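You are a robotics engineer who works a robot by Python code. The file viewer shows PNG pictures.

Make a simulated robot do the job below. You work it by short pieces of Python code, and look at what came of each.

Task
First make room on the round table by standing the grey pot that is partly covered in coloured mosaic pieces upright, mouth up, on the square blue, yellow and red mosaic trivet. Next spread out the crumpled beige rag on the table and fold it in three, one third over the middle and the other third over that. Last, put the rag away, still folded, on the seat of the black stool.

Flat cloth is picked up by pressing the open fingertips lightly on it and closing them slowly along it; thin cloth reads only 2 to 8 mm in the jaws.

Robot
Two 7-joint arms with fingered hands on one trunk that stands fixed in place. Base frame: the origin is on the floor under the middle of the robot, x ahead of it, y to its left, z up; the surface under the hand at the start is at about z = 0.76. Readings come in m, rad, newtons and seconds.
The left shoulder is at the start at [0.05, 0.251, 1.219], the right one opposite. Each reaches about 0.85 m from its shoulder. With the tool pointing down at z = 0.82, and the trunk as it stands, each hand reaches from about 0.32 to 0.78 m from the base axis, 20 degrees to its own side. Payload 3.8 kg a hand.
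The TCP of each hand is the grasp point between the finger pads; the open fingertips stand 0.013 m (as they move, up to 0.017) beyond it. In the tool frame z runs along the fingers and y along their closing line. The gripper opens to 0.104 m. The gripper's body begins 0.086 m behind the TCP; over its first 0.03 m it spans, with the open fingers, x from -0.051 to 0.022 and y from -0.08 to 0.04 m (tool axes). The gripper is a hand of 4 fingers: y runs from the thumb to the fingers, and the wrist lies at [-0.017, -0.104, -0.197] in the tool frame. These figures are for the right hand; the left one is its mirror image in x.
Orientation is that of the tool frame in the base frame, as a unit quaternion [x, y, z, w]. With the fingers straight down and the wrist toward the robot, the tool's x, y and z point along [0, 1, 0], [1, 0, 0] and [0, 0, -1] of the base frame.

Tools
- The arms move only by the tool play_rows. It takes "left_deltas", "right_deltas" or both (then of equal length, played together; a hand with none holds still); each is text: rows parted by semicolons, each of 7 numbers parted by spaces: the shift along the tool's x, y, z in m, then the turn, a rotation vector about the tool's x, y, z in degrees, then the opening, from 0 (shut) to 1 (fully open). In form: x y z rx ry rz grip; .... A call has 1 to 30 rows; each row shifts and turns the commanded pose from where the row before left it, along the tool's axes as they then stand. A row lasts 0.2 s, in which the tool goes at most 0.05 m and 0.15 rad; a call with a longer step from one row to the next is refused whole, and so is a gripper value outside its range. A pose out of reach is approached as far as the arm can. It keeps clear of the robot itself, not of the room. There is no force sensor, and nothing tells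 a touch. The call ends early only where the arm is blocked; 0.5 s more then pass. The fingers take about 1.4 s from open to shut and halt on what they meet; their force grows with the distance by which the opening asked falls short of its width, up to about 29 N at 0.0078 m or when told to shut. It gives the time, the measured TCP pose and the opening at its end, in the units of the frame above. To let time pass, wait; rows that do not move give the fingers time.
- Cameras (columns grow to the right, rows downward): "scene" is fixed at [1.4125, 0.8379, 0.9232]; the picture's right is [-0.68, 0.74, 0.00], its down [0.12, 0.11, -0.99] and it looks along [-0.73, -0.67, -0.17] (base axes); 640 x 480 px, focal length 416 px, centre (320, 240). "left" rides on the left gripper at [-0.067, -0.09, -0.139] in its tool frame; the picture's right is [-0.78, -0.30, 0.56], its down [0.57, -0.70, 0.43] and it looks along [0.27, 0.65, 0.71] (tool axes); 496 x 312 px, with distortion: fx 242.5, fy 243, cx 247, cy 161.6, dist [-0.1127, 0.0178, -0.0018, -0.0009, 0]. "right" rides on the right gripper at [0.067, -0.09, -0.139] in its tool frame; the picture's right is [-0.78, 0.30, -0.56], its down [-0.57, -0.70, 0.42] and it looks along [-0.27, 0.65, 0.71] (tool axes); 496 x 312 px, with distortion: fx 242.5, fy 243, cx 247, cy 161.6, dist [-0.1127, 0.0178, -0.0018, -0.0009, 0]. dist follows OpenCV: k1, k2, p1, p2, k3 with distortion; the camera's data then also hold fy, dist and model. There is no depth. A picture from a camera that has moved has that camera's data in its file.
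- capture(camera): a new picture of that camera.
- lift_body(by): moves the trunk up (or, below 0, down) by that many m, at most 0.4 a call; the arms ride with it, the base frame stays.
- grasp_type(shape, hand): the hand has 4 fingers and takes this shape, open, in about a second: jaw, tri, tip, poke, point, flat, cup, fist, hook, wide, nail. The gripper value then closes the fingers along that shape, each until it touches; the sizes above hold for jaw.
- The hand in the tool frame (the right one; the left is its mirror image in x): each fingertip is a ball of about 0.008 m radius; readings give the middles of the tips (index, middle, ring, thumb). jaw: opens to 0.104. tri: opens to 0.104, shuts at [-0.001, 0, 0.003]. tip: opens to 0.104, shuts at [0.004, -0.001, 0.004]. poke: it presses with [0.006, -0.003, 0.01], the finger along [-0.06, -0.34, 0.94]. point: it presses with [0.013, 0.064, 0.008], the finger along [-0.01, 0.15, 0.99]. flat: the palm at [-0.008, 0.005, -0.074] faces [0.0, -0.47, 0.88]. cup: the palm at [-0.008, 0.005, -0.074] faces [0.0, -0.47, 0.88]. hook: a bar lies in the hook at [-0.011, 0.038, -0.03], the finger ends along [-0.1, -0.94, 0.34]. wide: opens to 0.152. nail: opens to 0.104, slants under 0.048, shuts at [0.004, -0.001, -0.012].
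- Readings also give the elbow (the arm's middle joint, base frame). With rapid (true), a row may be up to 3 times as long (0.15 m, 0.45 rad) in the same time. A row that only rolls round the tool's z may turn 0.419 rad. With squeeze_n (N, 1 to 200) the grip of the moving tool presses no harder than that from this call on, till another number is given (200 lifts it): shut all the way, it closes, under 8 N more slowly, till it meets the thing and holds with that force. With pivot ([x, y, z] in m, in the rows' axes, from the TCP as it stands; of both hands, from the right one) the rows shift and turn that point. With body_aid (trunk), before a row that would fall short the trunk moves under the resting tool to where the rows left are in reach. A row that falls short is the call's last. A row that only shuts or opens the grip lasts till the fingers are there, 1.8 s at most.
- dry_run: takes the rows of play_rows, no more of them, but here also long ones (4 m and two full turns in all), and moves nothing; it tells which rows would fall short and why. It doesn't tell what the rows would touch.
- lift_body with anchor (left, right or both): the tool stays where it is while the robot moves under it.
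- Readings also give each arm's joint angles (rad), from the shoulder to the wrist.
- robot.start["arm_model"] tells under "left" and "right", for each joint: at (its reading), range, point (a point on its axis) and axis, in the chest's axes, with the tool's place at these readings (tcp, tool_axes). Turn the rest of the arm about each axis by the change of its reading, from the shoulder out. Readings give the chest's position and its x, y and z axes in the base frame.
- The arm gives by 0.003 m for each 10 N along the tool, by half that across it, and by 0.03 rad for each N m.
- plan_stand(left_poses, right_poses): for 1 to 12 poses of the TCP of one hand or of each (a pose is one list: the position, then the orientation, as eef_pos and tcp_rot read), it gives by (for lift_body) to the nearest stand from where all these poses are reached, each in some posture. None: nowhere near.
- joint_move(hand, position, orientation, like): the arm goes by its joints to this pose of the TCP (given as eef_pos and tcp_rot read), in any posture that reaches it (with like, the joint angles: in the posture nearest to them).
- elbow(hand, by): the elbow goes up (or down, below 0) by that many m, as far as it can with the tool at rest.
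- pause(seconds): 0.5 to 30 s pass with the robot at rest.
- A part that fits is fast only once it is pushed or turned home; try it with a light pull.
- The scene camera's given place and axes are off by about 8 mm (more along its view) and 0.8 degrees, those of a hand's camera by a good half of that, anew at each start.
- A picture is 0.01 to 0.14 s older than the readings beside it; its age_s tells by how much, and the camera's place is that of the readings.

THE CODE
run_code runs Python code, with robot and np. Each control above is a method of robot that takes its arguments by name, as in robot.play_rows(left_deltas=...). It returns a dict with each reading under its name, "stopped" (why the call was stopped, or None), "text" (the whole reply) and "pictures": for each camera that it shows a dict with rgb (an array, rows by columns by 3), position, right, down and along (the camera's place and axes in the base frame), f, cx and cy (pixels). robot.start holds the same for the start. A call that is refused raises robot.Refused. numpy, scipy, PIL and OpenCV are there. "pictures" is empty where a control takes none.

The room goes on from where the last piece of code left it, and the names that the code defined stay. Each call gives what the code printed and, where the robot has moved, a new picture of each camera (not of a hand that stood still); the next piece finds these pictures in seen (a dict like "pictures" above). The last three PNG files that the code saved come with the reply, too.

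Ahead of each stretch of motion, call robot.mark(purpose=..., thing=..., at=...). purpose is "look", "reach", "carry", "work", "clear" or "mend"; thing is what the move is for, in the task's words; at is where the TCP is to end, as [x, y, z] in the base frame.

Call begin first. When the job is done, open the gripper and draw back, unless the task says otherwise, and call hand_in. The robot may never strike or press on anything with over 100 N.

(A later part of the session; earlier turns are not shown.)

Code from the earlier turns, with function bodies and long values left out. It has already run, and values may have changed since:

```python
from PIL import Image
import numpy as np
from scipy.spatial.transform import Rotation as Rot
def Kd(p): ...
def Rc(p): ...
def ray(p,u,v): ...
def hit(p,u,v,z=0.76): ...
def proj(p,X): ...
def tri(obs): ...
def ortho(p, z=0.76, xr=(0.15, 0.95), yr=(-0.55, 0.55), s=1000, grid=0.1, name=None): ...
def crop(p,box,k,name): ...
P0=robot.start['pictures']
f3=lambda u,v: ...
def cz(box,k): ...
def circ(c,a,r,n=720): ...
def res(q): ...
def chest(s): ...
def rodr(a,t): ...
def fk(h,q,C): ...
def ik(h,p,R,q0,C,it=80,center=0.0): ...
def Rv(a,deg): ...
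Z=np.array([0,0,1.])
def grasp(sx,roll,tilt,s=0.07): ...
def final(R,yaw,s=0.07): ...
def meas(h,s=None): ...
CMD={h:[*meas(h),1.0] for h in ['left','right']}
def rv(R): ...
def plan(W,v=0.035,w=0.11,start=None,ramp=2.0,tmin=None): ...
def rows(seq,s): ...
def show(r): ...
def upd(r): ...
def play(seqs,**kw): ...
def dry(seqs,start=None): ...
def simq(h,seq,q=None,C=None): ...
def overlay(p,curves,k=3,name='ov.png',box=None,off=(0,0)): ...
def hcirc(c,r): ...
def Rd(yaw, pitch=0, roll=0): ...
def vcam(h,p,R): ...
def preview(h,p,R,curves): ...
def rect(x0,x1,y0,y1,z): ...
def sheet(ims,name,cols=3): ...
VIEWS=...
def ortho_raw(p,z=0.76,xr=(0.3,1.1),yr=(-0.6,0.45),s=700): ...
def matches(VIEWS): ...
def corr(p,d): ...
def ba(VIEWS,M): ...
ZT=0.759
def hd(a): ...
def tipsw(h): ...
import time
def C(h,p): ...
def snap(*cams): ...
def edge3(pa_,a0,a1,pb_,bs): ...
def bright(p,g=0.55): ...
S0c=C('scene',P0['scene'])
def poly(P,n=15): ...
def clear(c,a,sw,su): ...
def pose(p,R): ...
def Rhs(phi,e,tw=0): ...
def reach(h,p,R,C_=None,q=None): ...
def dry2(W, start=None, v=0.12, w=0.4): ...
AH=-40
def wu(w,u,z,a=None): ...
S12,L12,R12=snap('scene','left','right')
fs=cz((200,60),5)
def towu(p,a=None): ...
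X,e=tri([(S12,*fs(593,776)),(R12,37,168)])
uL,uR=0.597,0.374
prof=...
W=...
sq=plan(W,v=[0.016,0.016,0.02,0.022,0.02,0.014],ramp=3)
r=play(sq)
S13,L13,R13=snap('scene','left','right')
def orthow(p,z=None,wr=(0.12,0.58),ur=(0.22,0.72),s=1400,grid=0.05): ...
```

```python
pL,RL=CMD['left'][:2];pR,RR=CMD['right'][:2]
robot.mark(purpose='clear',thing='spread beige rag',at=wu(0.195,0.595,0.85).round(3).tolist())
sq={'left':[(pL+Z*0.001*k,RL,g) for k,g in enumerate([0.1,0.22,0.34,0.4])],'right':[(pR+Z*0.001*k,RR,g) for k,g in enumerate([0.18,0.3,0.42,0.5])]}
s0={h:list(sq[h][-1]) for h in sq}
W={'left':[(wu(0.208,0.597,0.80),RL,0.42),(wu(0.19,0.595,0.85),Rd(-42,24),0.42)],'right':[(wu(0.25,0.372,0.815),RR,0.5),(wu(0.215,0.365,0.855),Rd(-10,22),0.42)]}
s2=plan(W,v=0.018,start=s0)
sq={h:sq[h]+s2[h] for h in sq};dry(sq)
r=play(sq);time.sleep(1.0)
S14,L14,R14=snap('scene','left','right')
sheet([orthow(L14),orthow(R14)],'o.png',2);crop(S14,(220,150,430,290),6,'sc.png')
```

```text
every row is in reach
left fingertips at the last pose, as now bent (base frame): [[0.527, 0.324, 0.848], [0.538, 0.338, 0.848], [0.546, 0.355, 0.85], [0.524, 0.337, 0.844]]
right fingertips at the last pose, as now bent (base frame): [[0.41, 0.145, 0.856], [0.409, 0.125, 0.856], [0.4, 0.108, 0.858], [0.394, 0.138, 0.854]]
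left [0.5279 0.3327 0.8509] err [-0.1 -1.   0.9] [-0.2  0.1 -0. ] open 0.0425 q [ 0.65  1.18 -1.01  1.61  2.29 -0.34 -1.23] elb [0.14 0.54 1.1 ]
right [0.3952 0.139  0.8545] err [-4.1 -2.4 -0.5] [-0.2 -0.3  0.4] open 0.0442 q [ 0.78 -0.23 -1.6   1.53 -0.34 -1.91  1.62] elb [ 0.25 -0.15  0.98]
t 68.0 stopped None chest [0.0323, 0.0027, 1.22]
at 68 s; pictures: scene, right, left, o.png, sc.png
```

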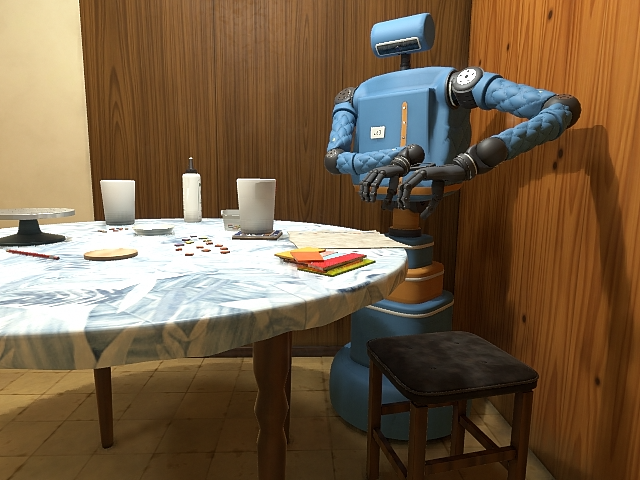

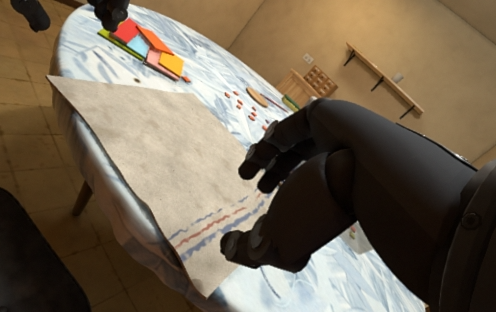

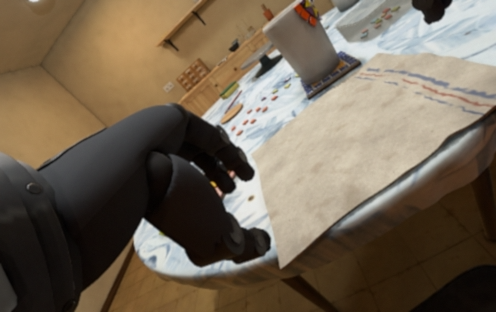

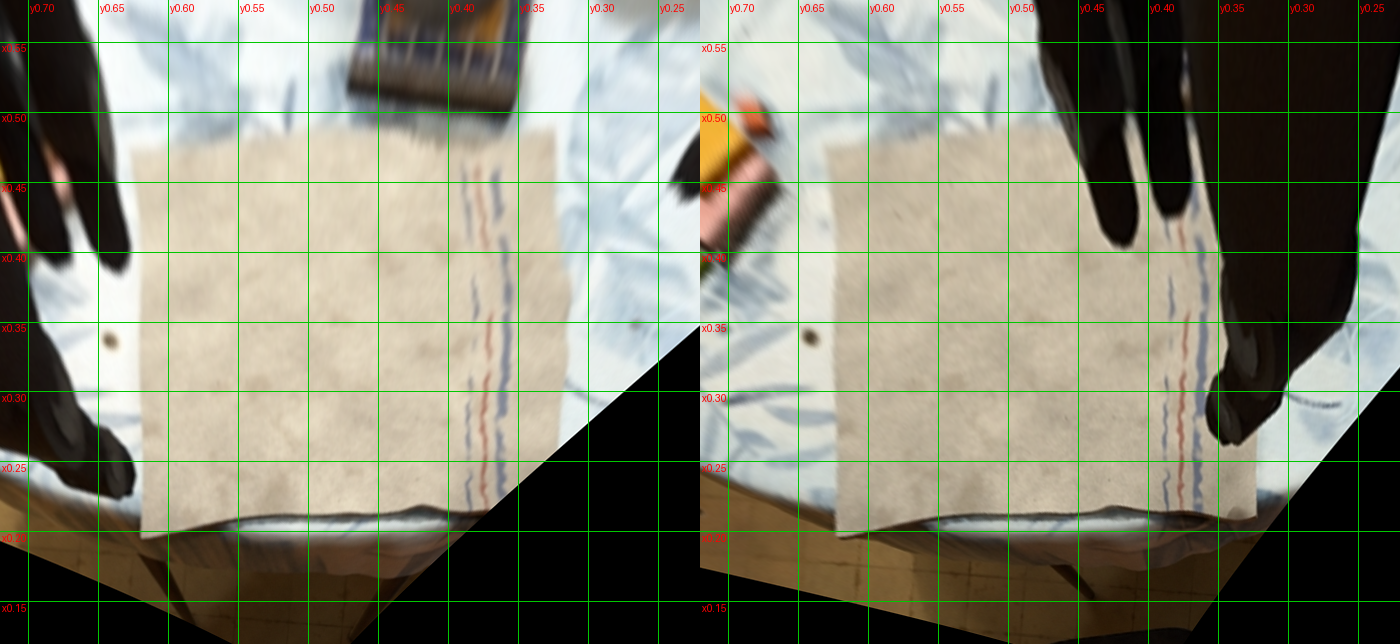

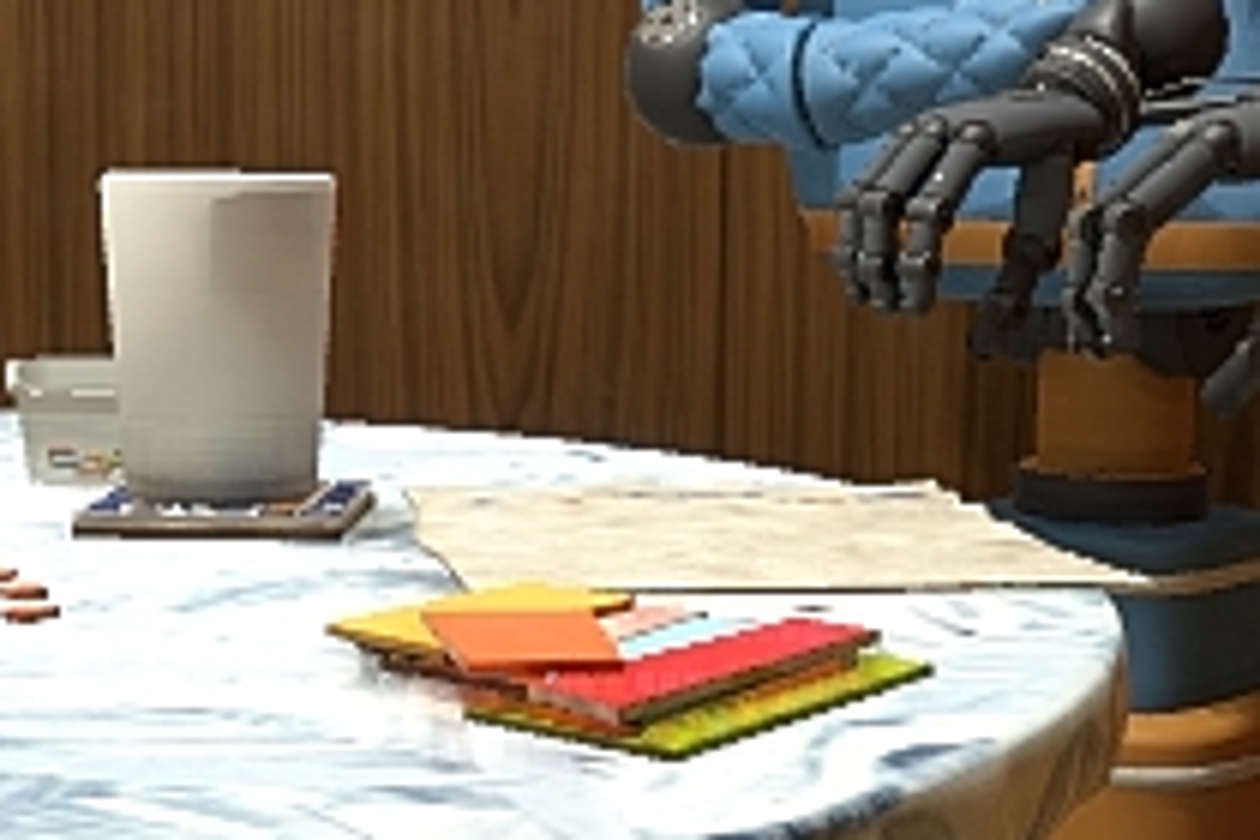

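```python
for a in [(1475,1200),(1530,1285),(1600,1365),(1660,1438),(880,1070),(990,1072),(600,1072)]:
    print(a,hit(S0c,*f3(*a),z=0).round(3))
crop(bright(P0['scene']),(440,330,640,480),6,'sc.png')
X,e=tri([(L14,280,268),(R14,46.5,75.5)]);print('D',towu(X).round(3),e)
print('A',towu(hit(R14,206.5,297,z=ZT+0.003)).round(3))
crop(bright(R14,0.7),(20,50,280,312),4,'rc.png');crop(bright(L14,0.7),(220,30,496,290),4,'lc.png')
VIEWS2=VIEWS
```

```text
(1475, 1200) [-0.281  0.283  0.   ]
(1530, 1285) [-0.125  0.408  0.   ]
(1600, 1365) [-0.02   0.518  0.   ]
(1660, 1438) [0.061 0.599 0.   ]
(880, 1070) [-0.002 -0.633  0.   ]
(990, 1072) [-0.128 -0.489  0.   ]
(600, 1072) [ 0.334 -0.975  0.   ]
D [0.195 0.618 0.762] [0.0004, 0.0004]
A [0.211 0.323 0.762]
at 68 s; pictures: sc.png, rc.png, lc.png
```

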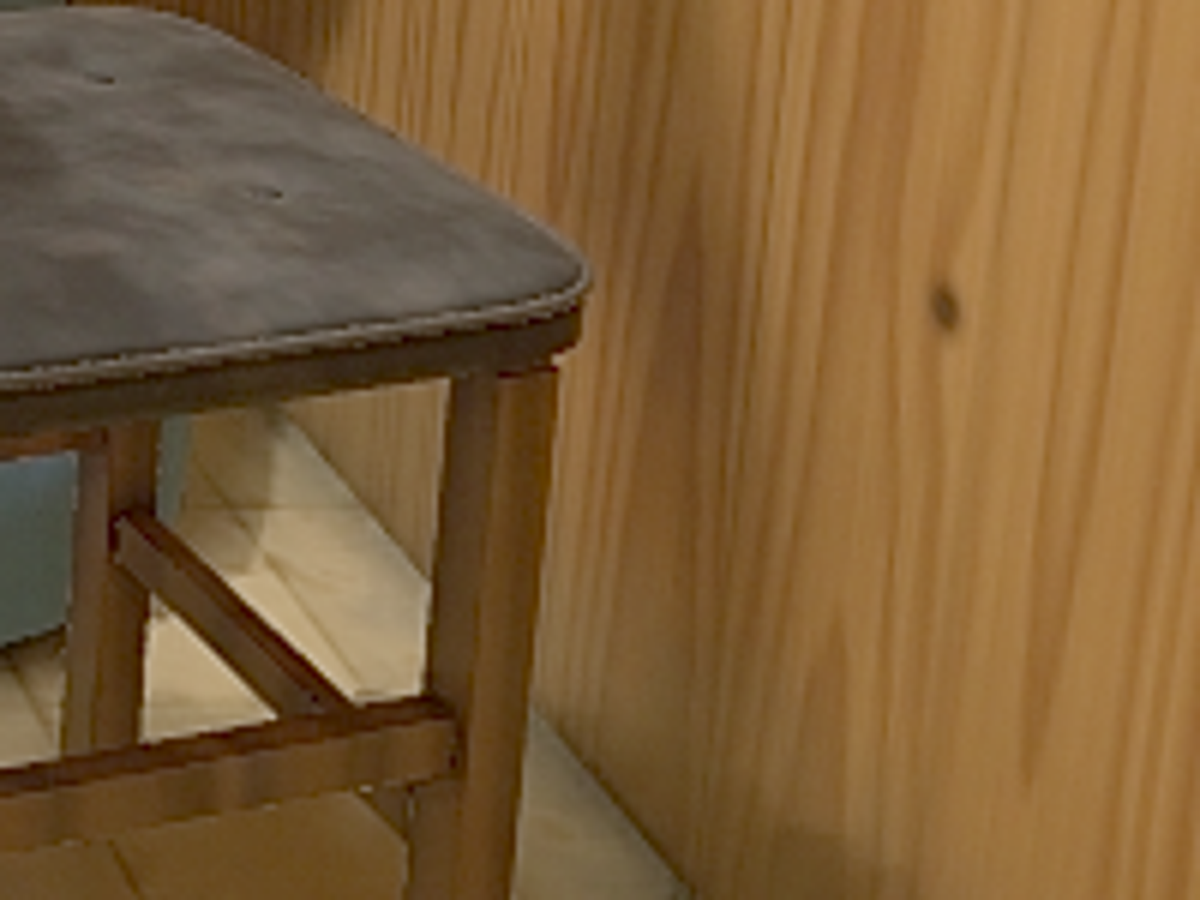

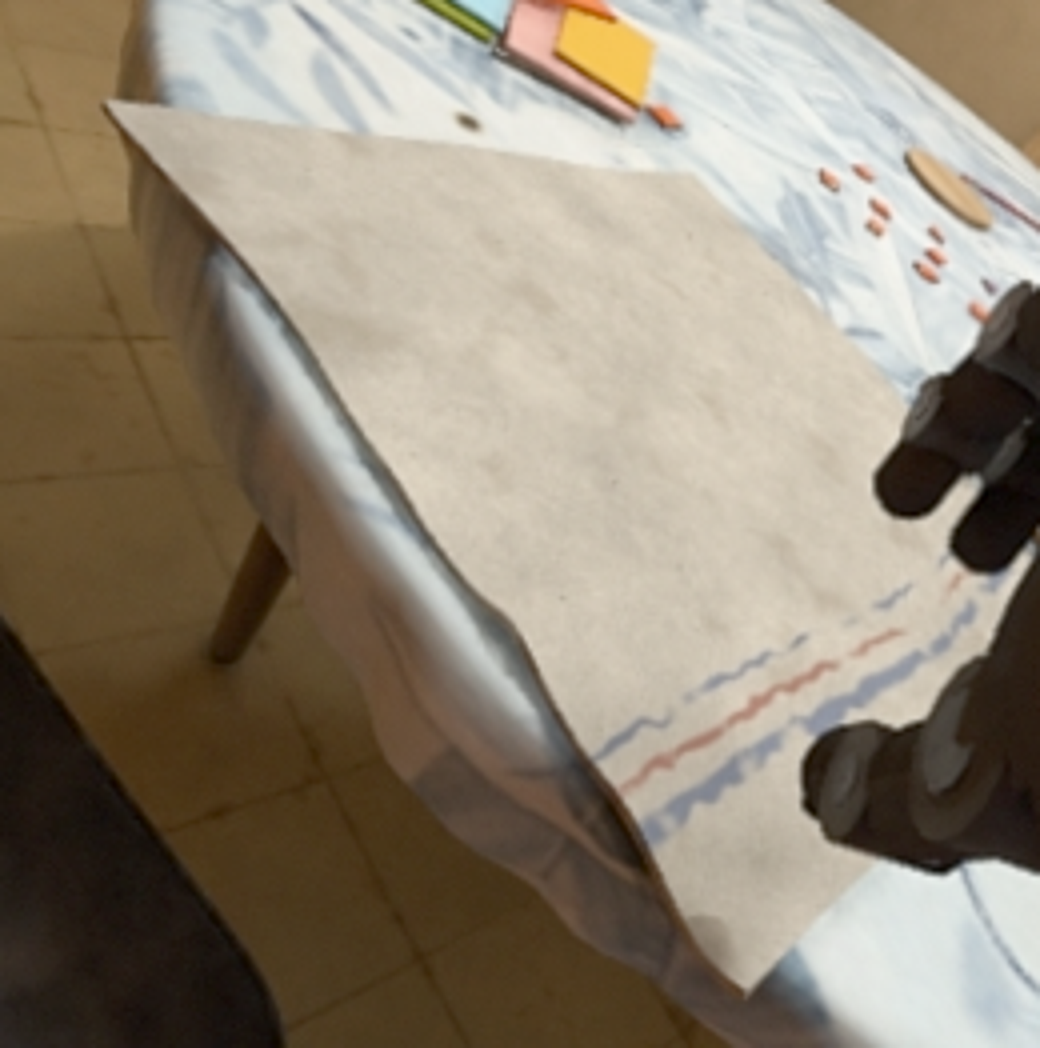

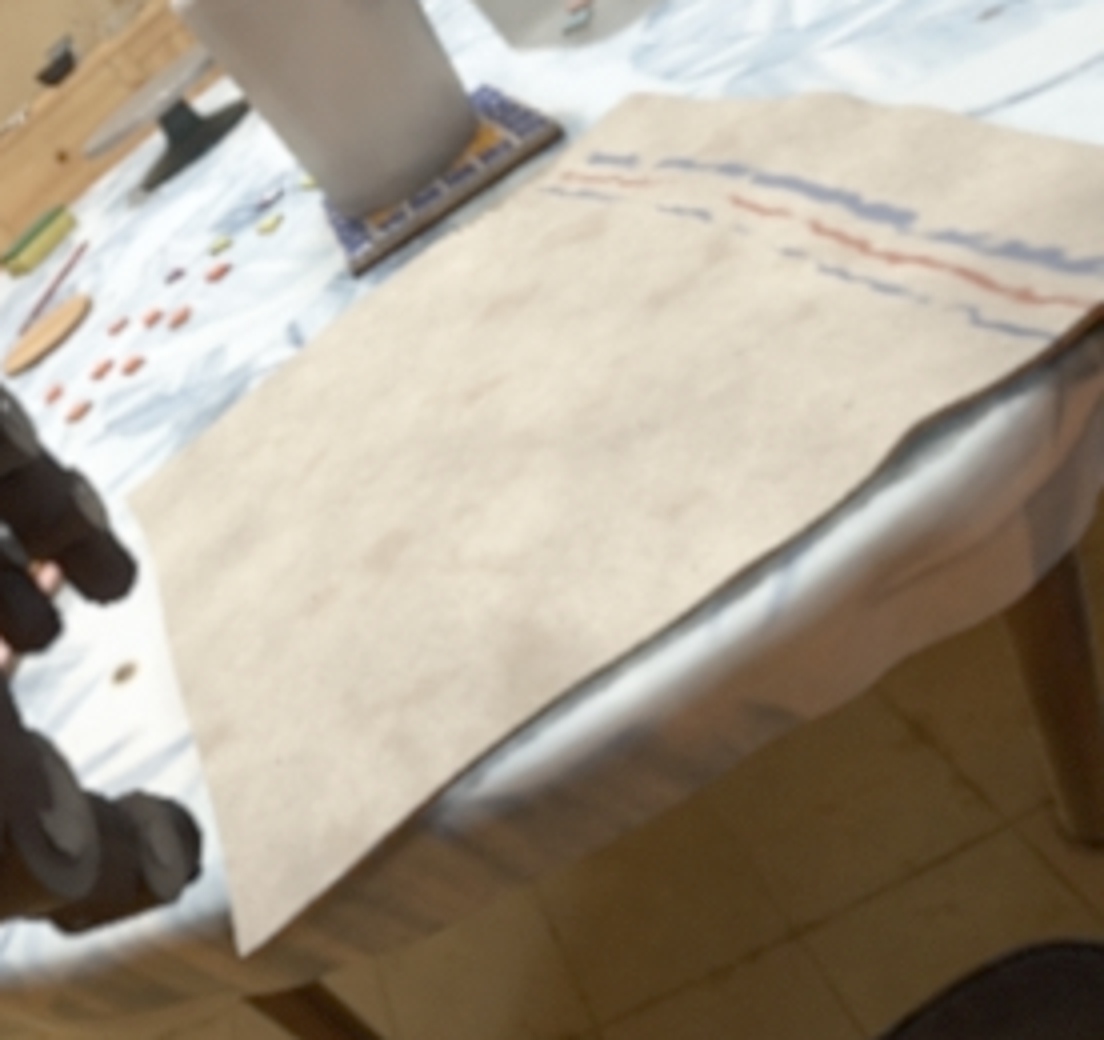

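```python
def tip_y(g): return 0.008+0.052*g
def tcp_from_finger(f,R,g):  # f: place of the middle between index and middle fingertip
    return f-R@np.array([0,tip_y(g),0.004])
uL,uR=0.590,0.358
def near_pinch(h,u,R):
    pre=tcp_from_finger(wu(0.238,u,0.786),R,0.42);dn=tcp_from_finger(wu(0.251,u,0.768),R,0.42)
    cl=[(tcp_from_finger(wu(w,u,z),R,g),R,g) for w,z,g in [(0.246,0.768,0.39),(0.239,0.768,0.34),(0.232,0.768,0.27),(0.227,0.768,0.19),(0.224,0.768,0.1),(0.223,0.769,0.0),(0.223,0.769,0.0)]]
    return [(pre,R,0.42),(dn,R,0.42)],cl
RLp=Rd(-42,24)
for yr,yr2,pe in [(-10,15,-10),(-15,20,-20),(-20,10,0)]:
    RRp=Rd(yr,24)
    aL,cL=near_pinch('left',uL,RLp);aR,cR=near_pinch('right',uR,RRp)
    arc=[(0.185,0.795,24,0),(0.205,0.83,15,0.3),(0.255,0.835,pe*0.5,0.7),(0.29,0.795,pe,1)]
    W={'left':aL+[cL[-1]]+[(wu(w,uL,z),Rd(-42+12*k,p),0) for w,z,p,k in arc]+[(wu(0.36,0.58,0.83),Rd(-20,0),.4),(wu(0.42,0.58,0.772),Rd(-15,0),.4)],
       'right':aR+[cR[-1]]+[(wu(w,uR-0.005,z),Rd(yr+(yr2-yr)*k,p),0) for w,z,p,k in arc]+[(wu(0.36,0.36,0.83),Rd(0,0),.4),(wu(0.42,0.36,0.772),Rd(-15,0),.4)]}
    print(yr,yr2,pe,dry2(W))
    print('  first fold only',dry2({h:W[h][:-2] for h in W}))
```

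```text
-10 15 -10 (21, 1, ['every row is in reach'])
  first fold only (16, 1, ['every row is in reach'])
-15 20 -20 (25, 1, ["right hand would fall short: row 7, 8 (row 7: the arm would meet the robot's body; short by 0.011 m and 0.0 rad; another posture of the arm reaches the last pose; with body_aid the robot looks for a place from which the rows are in reach)"])
  first fold only (18, 1, ["right hand would fall short: row 8 (row 8: the arm would meet the robot's body; short by 0.025 m and 0.0 rad; another posture of the arm reaches the last pose; with body_aid the robot looks for a place from which the rows are in reach)"])
-20 10 0 (21, 1, ["right hand would fall short: row 3, 6, 7, 8 (row 3: the arm would meet the robot's body; short by 0.011 m and 0.017 rad; another posture of the arm reaches the last pose; with body_aid the robot looks for a place from which the rows are in reach)"])
  first fold only (16, 1, ["right hand would fall short: row 3, 6, 7, 8 (row 3: the arm would meet the robot's body; short by 0.011 m and 0.017 rad; another posture of the arm reaches the last pose; with body_aid the robot looks for a place from which the rows are in reach)"])
at 68 s; pictures: scene
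```

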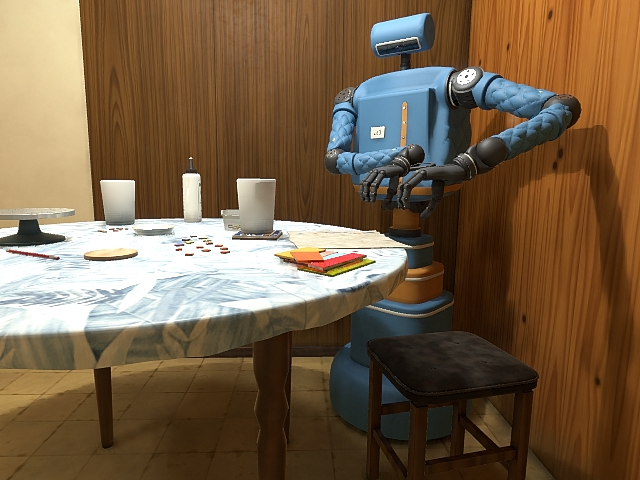

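```python
RRp=Rd(-7,24)
aL,cL=near_pinch('left',uL,RLp);aR,cR=near_pinch('right',uR,RRp)
bR=np.array([0.003,0.002,0.0]);bL=np.array([0.0,0.0005,-0.0005])
sh=lambda L,b:[(p+b,R,g) for p,R,g in L]
aL,cL,aR,cR=sh(aL,bL),sh(cL,bL),sh(aR,bR),sh(cR,bR)
robot.mark(purpose='reach',thing='near edge of the spread beige rag',at=aL[-1][0].round(3).tolist())
r=play(plan({'left':aL,'right':aR},v=[0.022,0.008]))
print(towu(tipsw('left')).round(4));print(towu(tipsw('right')).round(4))
S15,L15,R15=snap('scene','left','right');crop(S15,(330,190,430,270),10,'sc.png')
```

```text
left [0.5492 0.3104 0.7618] err [-0.9 -0.1  2.8] [-0.4 -0.3  0. ] open 0.0428 q [ 0.57  0.91 -0.93  1.3   2.36 -0.4  -1.5 ] elb [0.17 0.49 1.03]
right [0.3931 0.1159 0.761 ] err [-3.6 -2.5  1.5] [-0.2 -0.4  0.2] open 0.0443 q [ 0.58 -0.14 -1.61  1.37 -0.55 -1.65  1.68] elb [ 0.2  -0.18  0.94]
t 70.1 stopped None chest [0.0315, 0.0015, 1.2205]
[[0.2488 0.5811 0.7693]
 [0.2501 0.601  0.7706]
 [0.2493 0.6226 0.7737]
 [0.1946 0.5923 0.7471]]
[[0.2454 0.3652 0.7705]
 [0.2569 0.3479 0.7701]
 [0.2672 0.3293 0.7729]
 [0.2033 0.3274 0.7462]]
at 70 s; pictures: scene, right, left, sc.png
```

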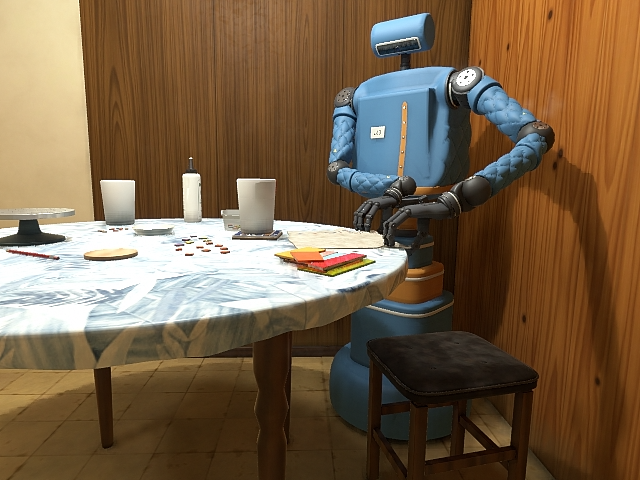

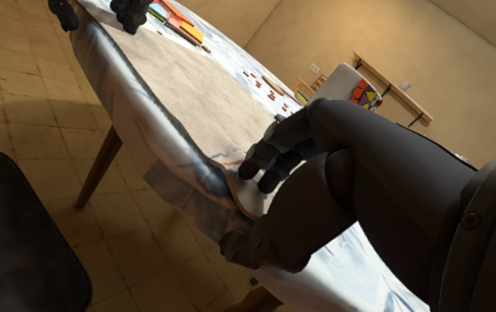

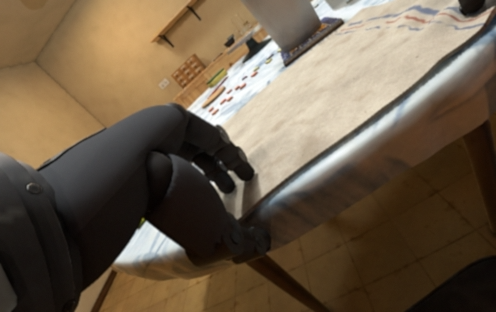

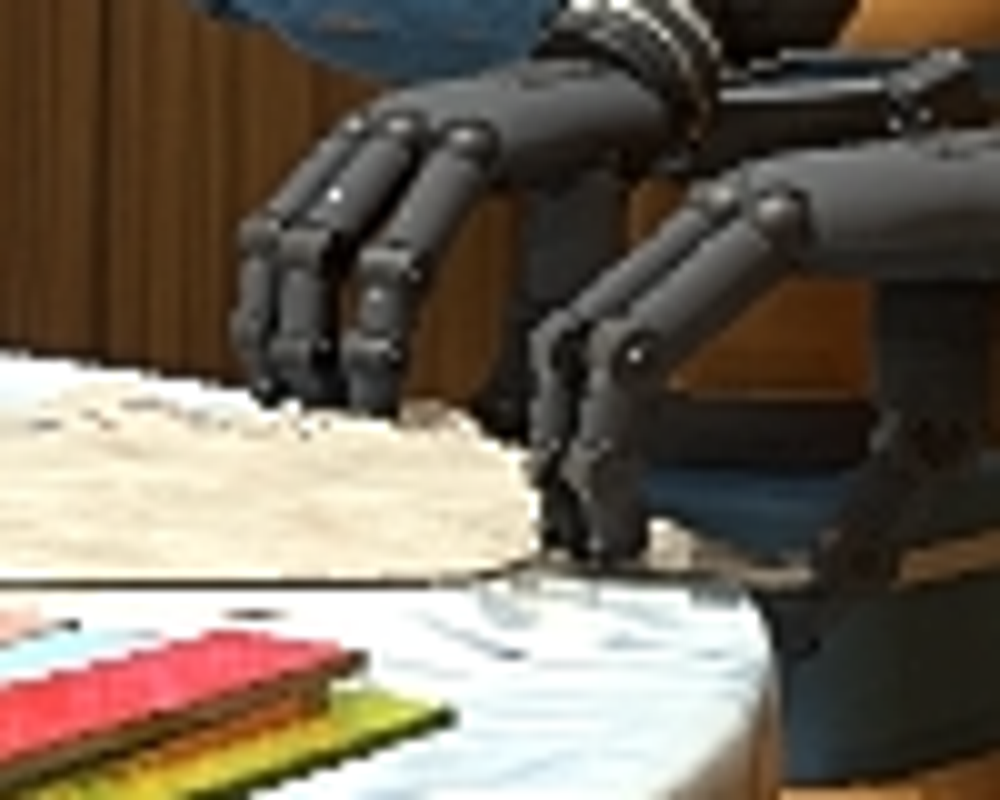

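```python
robot.mark(purpose='work',thing='pinch the near edge of the beige rag',at=cL[-1][0].round(3).tolist())
r=play({'left':cL,'right':cR})
print(towu(tipsw('left')).round(4));print(towu(tipsw('right')).round(4))
S16,L16,R16=snap('scene','left','right');crop(S16,(330,190,430,270),10,'sc.png')
sheet([Image.fromarray(bright(p,0.6)['rgb']).crop((140,110,340,290)).resize((700,630),Image.BICUBIC) for p in (L16,R16)],'h.png',2)
sheet([orthow(L16),orthow(R16)],'o.png',2)
```

```text
left [0.5431 0.3135 0.7719] err [-0.3 -1.6  3. ] [-0.4 -0.2  0. ] open 0.0 q [ 0.56  0.95 -0.94  1.35  2.35 -0.39 -1.47] elb [0.16 0.5  1.04]
right [0.392  0.1304 0.7709] err [-3.1 -3.6  1.5] [-0.3 -0.3  0.2] open 0.0001 q [ 0.6  -0.18 -1.61  1.35 -0.53 -1.67  1.68] elb [ 0.21 -0.16  0.95]
t 72.0 stopped None chest [0.0322, 0.0018, 1.2195]
[[0.2233 0.5826 0.7707]
 [0.2256 0.5994 0.7705]
 [0.2212 0.6189 0.7733]
 [0.2036 0.5889 0.7637]]
[[0.2204 0.3636 0.7701]
 [0.2313 0.3489 0.7701]
 [0.2359 0.329  0.7713]
 [0.2101 0.3471 0.7642]]
at 72 s; pictures: scene, right, left, sc.png, h.png, o.png
```

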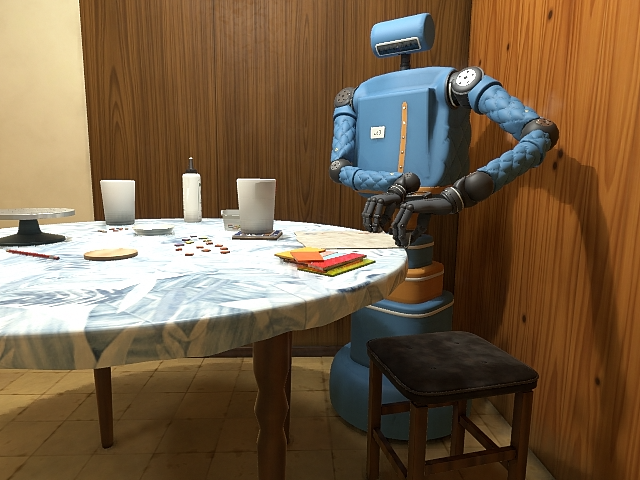

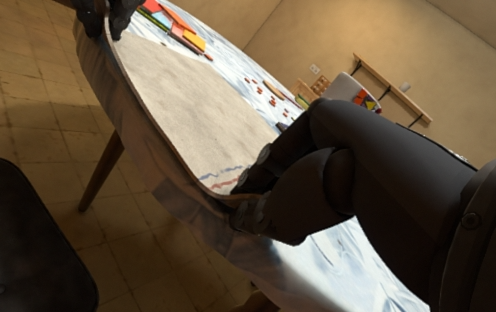

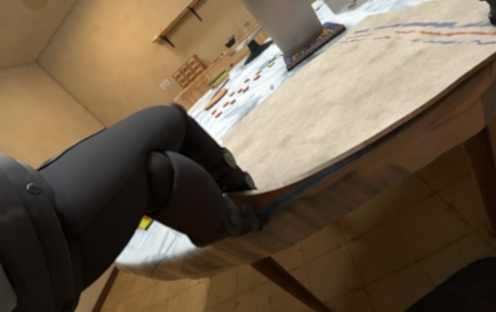

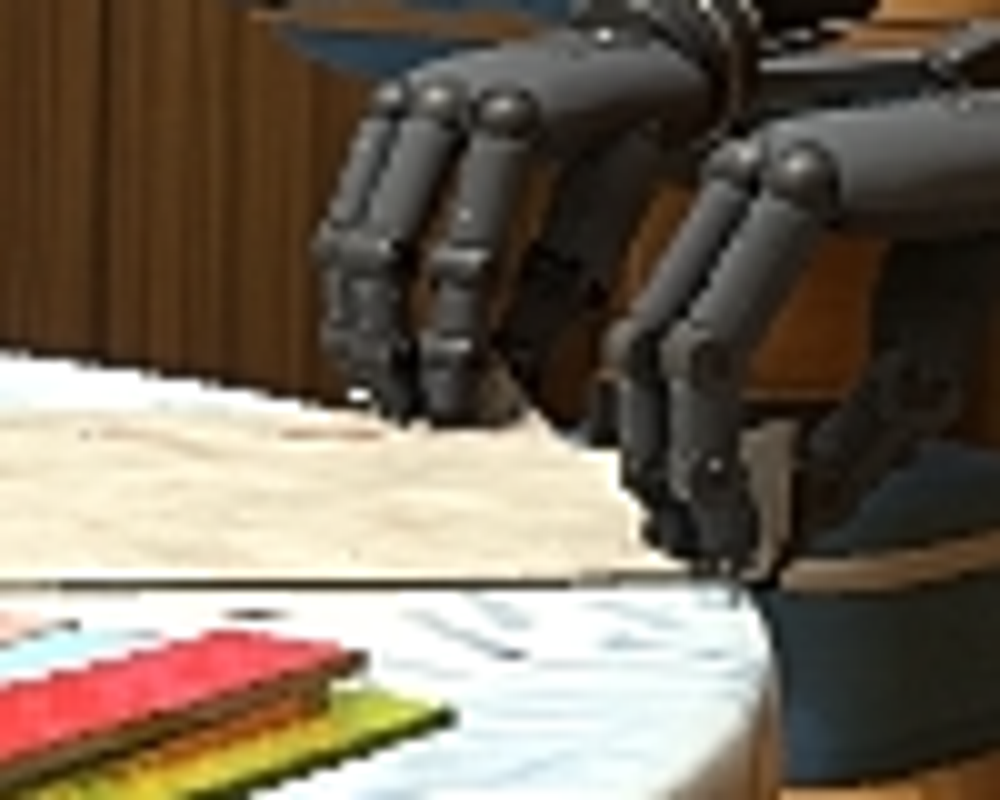

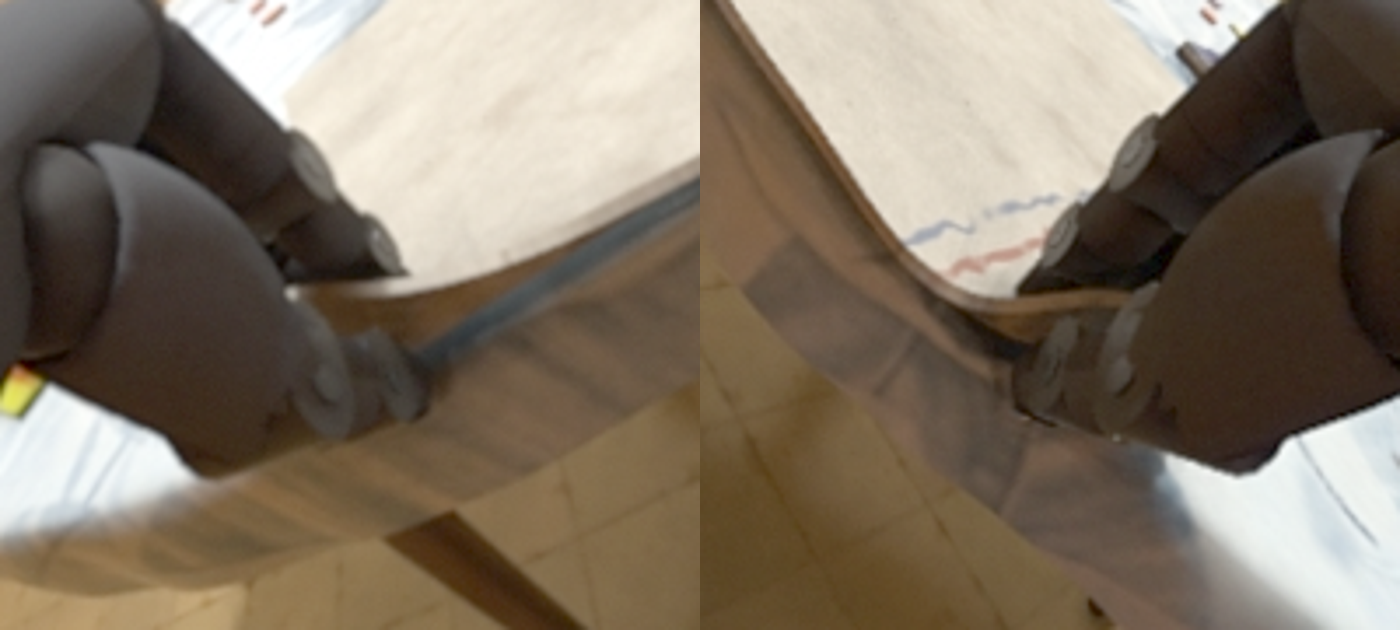

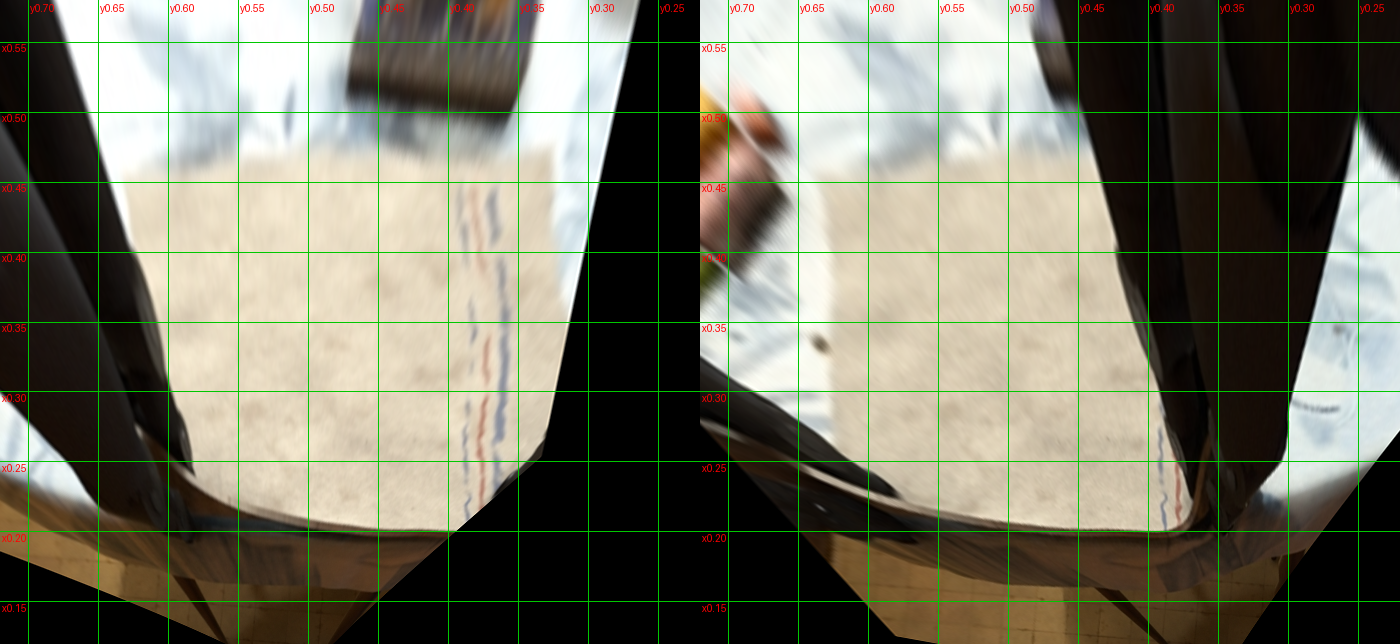

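```python
U=hd(AH+90);Wv=hd(AH)
cl0=towu(CMD['left'][0]);cr0=towu(CMD['right'][0]);print(cl0,cr0)
def fold1(ang,yl,yr):
    arc=[(0.188,0.780,0),(0.205,0.818,0.25),(0.25,0.845,0.6),(0.292,0.83,0.9),(0.303,0.795,1.0)]
    dl=[0.002,0.002,0.001,0,0];dr=[-0.003,-0.002,0.002,0.006,0.007]
    return {'left':[(wu(w+dl[i],cl0[1],z),Rv(Z,yl*k)@Rv(U,ang*k)@RLp,0) for i,(w,z,k) in enumerate(arc)],
            'right':[(wu(w+dr[i],cr0[1]+0.001,z),Rv(Z,yr*k)@Rv(U,ang*k)@RRp,0) for i,(w,z,k) in enumerate(arc)]}
for ang,yl,yr in [(35,0,0),(45,0,0),(55,0,0),(45,0,15),(55,0,20)]:
    W=fold1(ang,yl,yr);print(ang,yl,yr,towu(W['left'][-1][1][:,2]).round(2),towu(W['right'][-1][1][:,2]).round(2),dry2(W))
```

```text
[0.21374874 0.59069486 0.76890029] [0.21651878 0.35659393 0.76940029]
35 0 0 [-0.19 -0.01 -0.98] [-0.24  0.22 -0.94] (9, 1, ['every row is in reach'])
45 0 0 [-0.36 -0.01 -0.93] [-0.4   0.22 -0.89] (10, 1, ['every row is in reach'])
55 0 0 [-0.52 -0.01 -0.86] [-0.55  0.22 -0.8 ] (12, 1, ['every row is in reach'])
45 0 15 [-0.36 -0.01 -0.93] [-0.45  0.11 -0.89] (11, 1, ['every row is in reach'])
55 0 20 [-0.52 -0.01 -0.86] [-0.6   0.02 -0.8 ] (12, 1, ['every row is in reach'])
at 76 s; pictures: scene
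```

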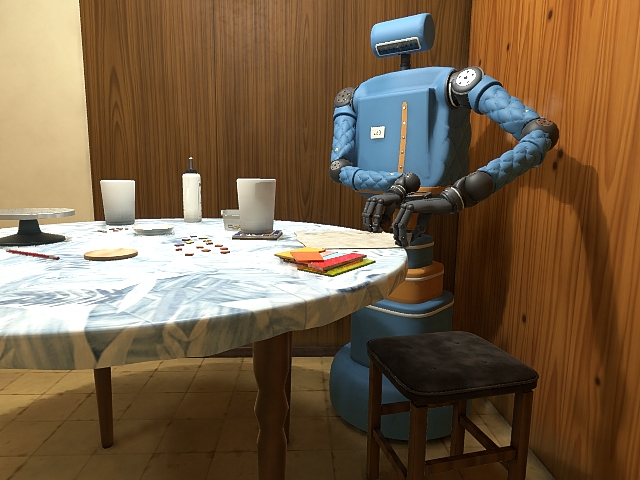

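```python
W=fold1(55,0,6)
robot.mark(purpose='work',thing='fold the near third of the beige rag over the middle',at=W['left'][-1][0].round(3).tolist())
sq=plan(W,v=[0.012,0.016,0.018,0.018,0.012],w=0.09);print(len(sq['left']))
r=play(sq)
S17,L17,R17=snap('scene','left','right');crop(S17,(270,190,430,270),8,'sc.png')
sheet([orthow(L17),orthow(R17)],'o.png',2)
```

```text
17
left [0.6141 0.2564 0.7968] err [ 2.3 -1.3  1.8] [-0.2  0.   0.1] open 0.0 q [ 1.33  0.25 -1.6   0.47  1.61 -1.16 -0.51] elb [0.35 0.3  1.12]
right [0.4645 0.0706 0.7936] err [-2.8 -4.1 -1.4] [-0.1 -0.2 -0.1] open 0.0001 q [ 0.82  0.22 -1.19  1.52  0.65 -1.15  1.41] elb [ 0.27 -0.3   0.99]
t 80.3 stopped None chest [0.0347, 0.0009, 1.221]
at 81 s; pictures: scene, right, left, sc.png, o.png
```

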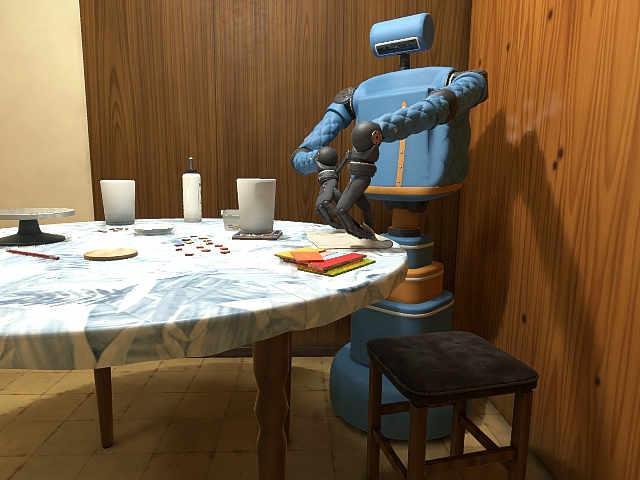

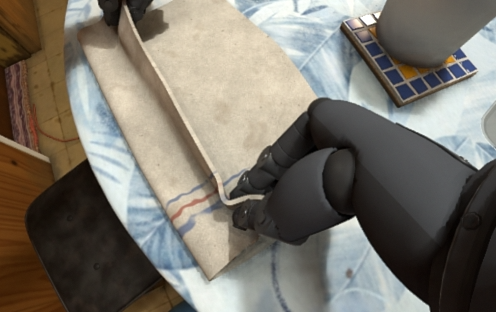

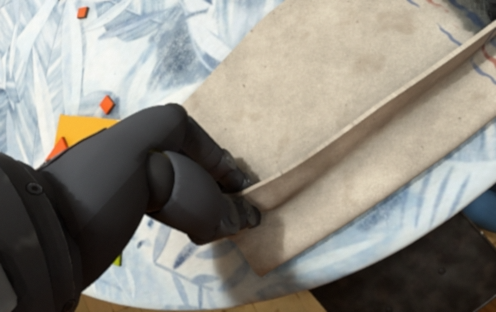

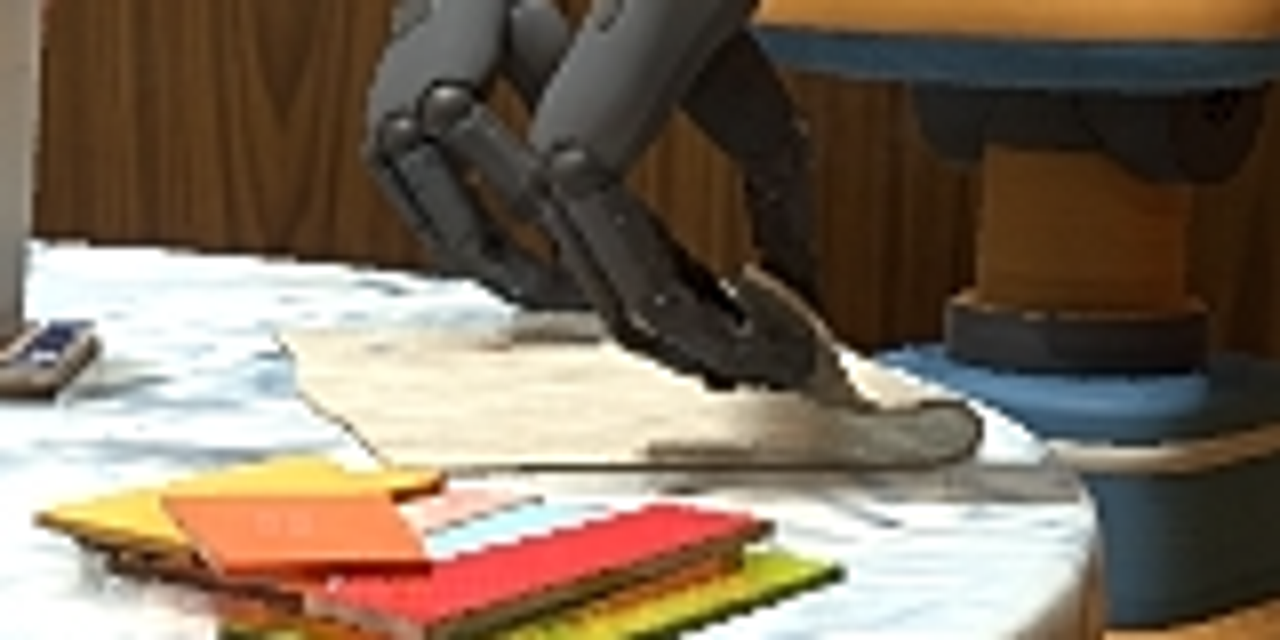

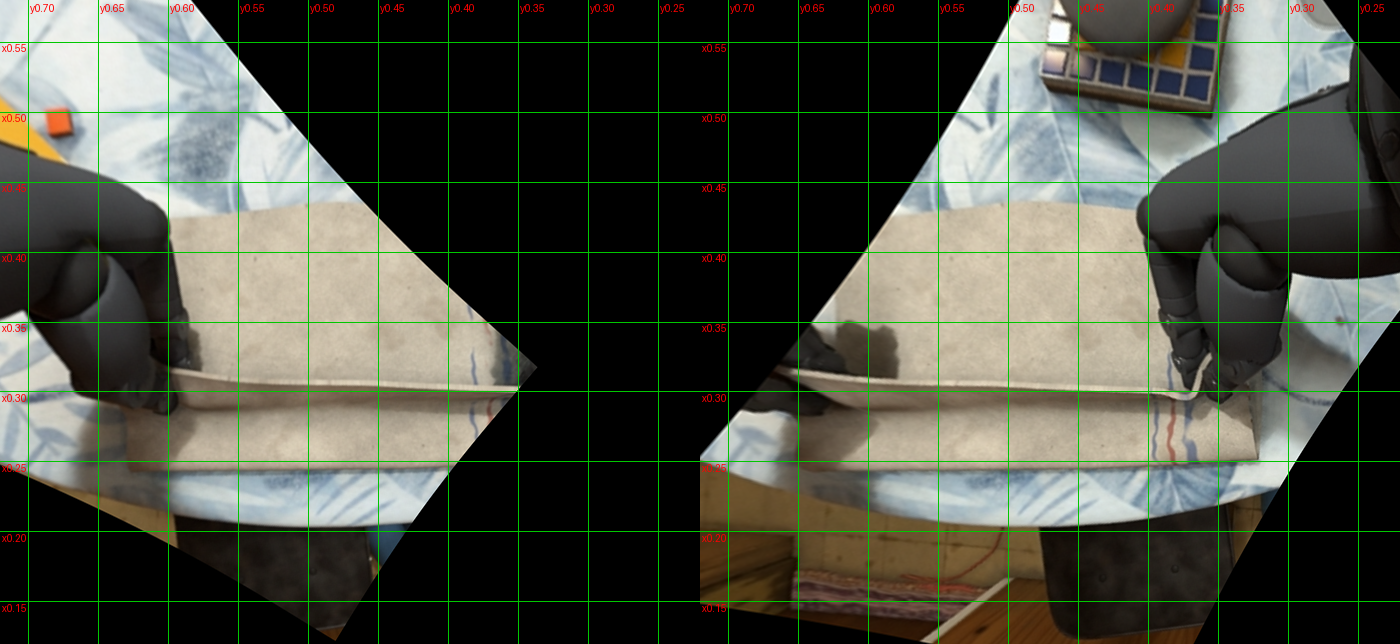

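```python
pL,RL=CMD['left'][:2];pR,RR=CMD['right'][:2]
RL2,RR2=Rd(-25,-3.5),Rd(-18,-3.5)
def tcp_from_thumb(t,R,g): return t-R@np.array([0,-tip_y(g),0.003])
tL,tR=wu(0.391,0.588,0.7675),wu(0.396,0.352,0.7675)
preL=tcp_from_thumb(tL,RL2,0.36)+Z*0.045;preR=tcp_from_thumb(tR,RR2,0.36)+Z*0.045+bR
robot.mark(purpose='clear',thing='first flap of the beige rag',at=(pL+Wv*0.04+Z*0.015).round(3).tolist())
sq={'left':[(pL+Wv*d,RL,g) for d,g in [(0,0.08),(0.002,0.18),(0.005,0.28)]],'right':[(pR+Wv*d,RR,g) for d,g in [(0,0.08),(0.002,0.18),(0.005,0.28)]]}
s0={h:list(sq[h][-1]) for h in sq}
mid=lambda Ra,Rb,k:Rot.from_rotvec(rv(Rb@Ra.T)*k).as_matrix()@Ra
W={'left':[(pL+Wv*0.035+Z*0.012,mid(RL,RL2,0.3),0.36),(preL,RL2,0.36)],'right':[(pR+Wv*0.035+Z*0.012,mid(RR,RR2,0.3),0.36),(preR,RR2,0.36)]}
s2=plan(W,v=[0.012,0.022],start=s0);sq={h:sq[h]+s2[h] for h in sq}
d=dry({h:sq[h]+[(s2[h][-1][0]-Z*0.045,s2[h][-1][1],0.36)] for h in sq})
```

```text
left hand would fall short: row 13 (row 13: the arm is stretched; short by 0.007 m and 0.0 rad; another posture of the arm reaches the last pose; with body_aid the robot looks for a place from which the rows are in reach)
left fingertips at the last pose, as now bent (base frame): [[0.702, 0.179, 0.764], [0.709, 0.196, 0.766], [0.714, 0.213, 0.768], [0.693, 0.192, 0.766]]
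right fingertips at the last pose, as now bent (base frame): [[0.563, 0.011, 0.763], [0.558, -0.006, 0.763], [0.547, -0.021, 0.769], [0.547, 0.007, 0.766]]
at 81 s; pictures: scene
```

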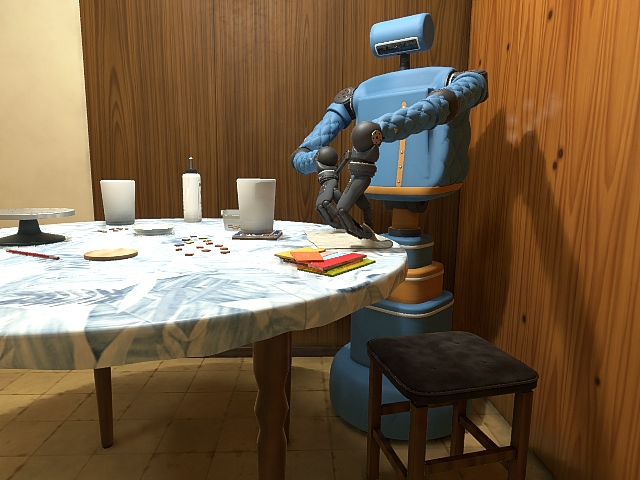

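```python
sq={'left':[(pL+Wv*d,RL,g) for d,g in [(0,0.08),(0.002,0.18),(0.005,0.28)]],'right':[(pR+Wv*d,RR,g) for d,g in [(0,0.08),(0.002,0.18),(0.005,0.28)]]}
W={'left':[(pL+Wv*0.035+Z*0.014,mid(RL,RL2,0.25),0.36),(preL+Z*0.065,RL2,0.36)],'right':[(pR+Wv*0.035+Z*0.014,mid(RR,RR2,0.25),0.36),(preR+Z*0.065,RR2,0.36)]}
s2=plan(W,v=[0.012,0.025],start=s0);sq={h:sq[h]+s2[h] for h in sq}
r=play(sq);time.sleep(1)
S18,L18,R18=snap('scene','left','right');crop(S18,(270,190,430,270),8,'sc.png')
sheet([orthow(L18),orthow(R18)],'o.png',2)
```

```text
left [0.702  0.1878 0.8799] err [0.2 0.  1. ] [-0.2  0.1  0. ] open 0.0367 q [ 1.44  0.4  -1.63  0.87  1.48 -0.76  0.06] elb [0.35 0.35 1.16]
right [0.5563 0.0072 0.8775] err [-1.9 -1.6 -1.4] [-0.3 -0.1  0.1] open 0.0368 q [ 1.13  0.09 -1.31  1.43  0.43 -1.65  1.48] elb [ 0.33 -0.26  1.07]
t 87.2 stopped None chest [0.035, 0.0013, 1.2209]
at 87 s; pictures: scene, right, left, sc.png, o.png
```

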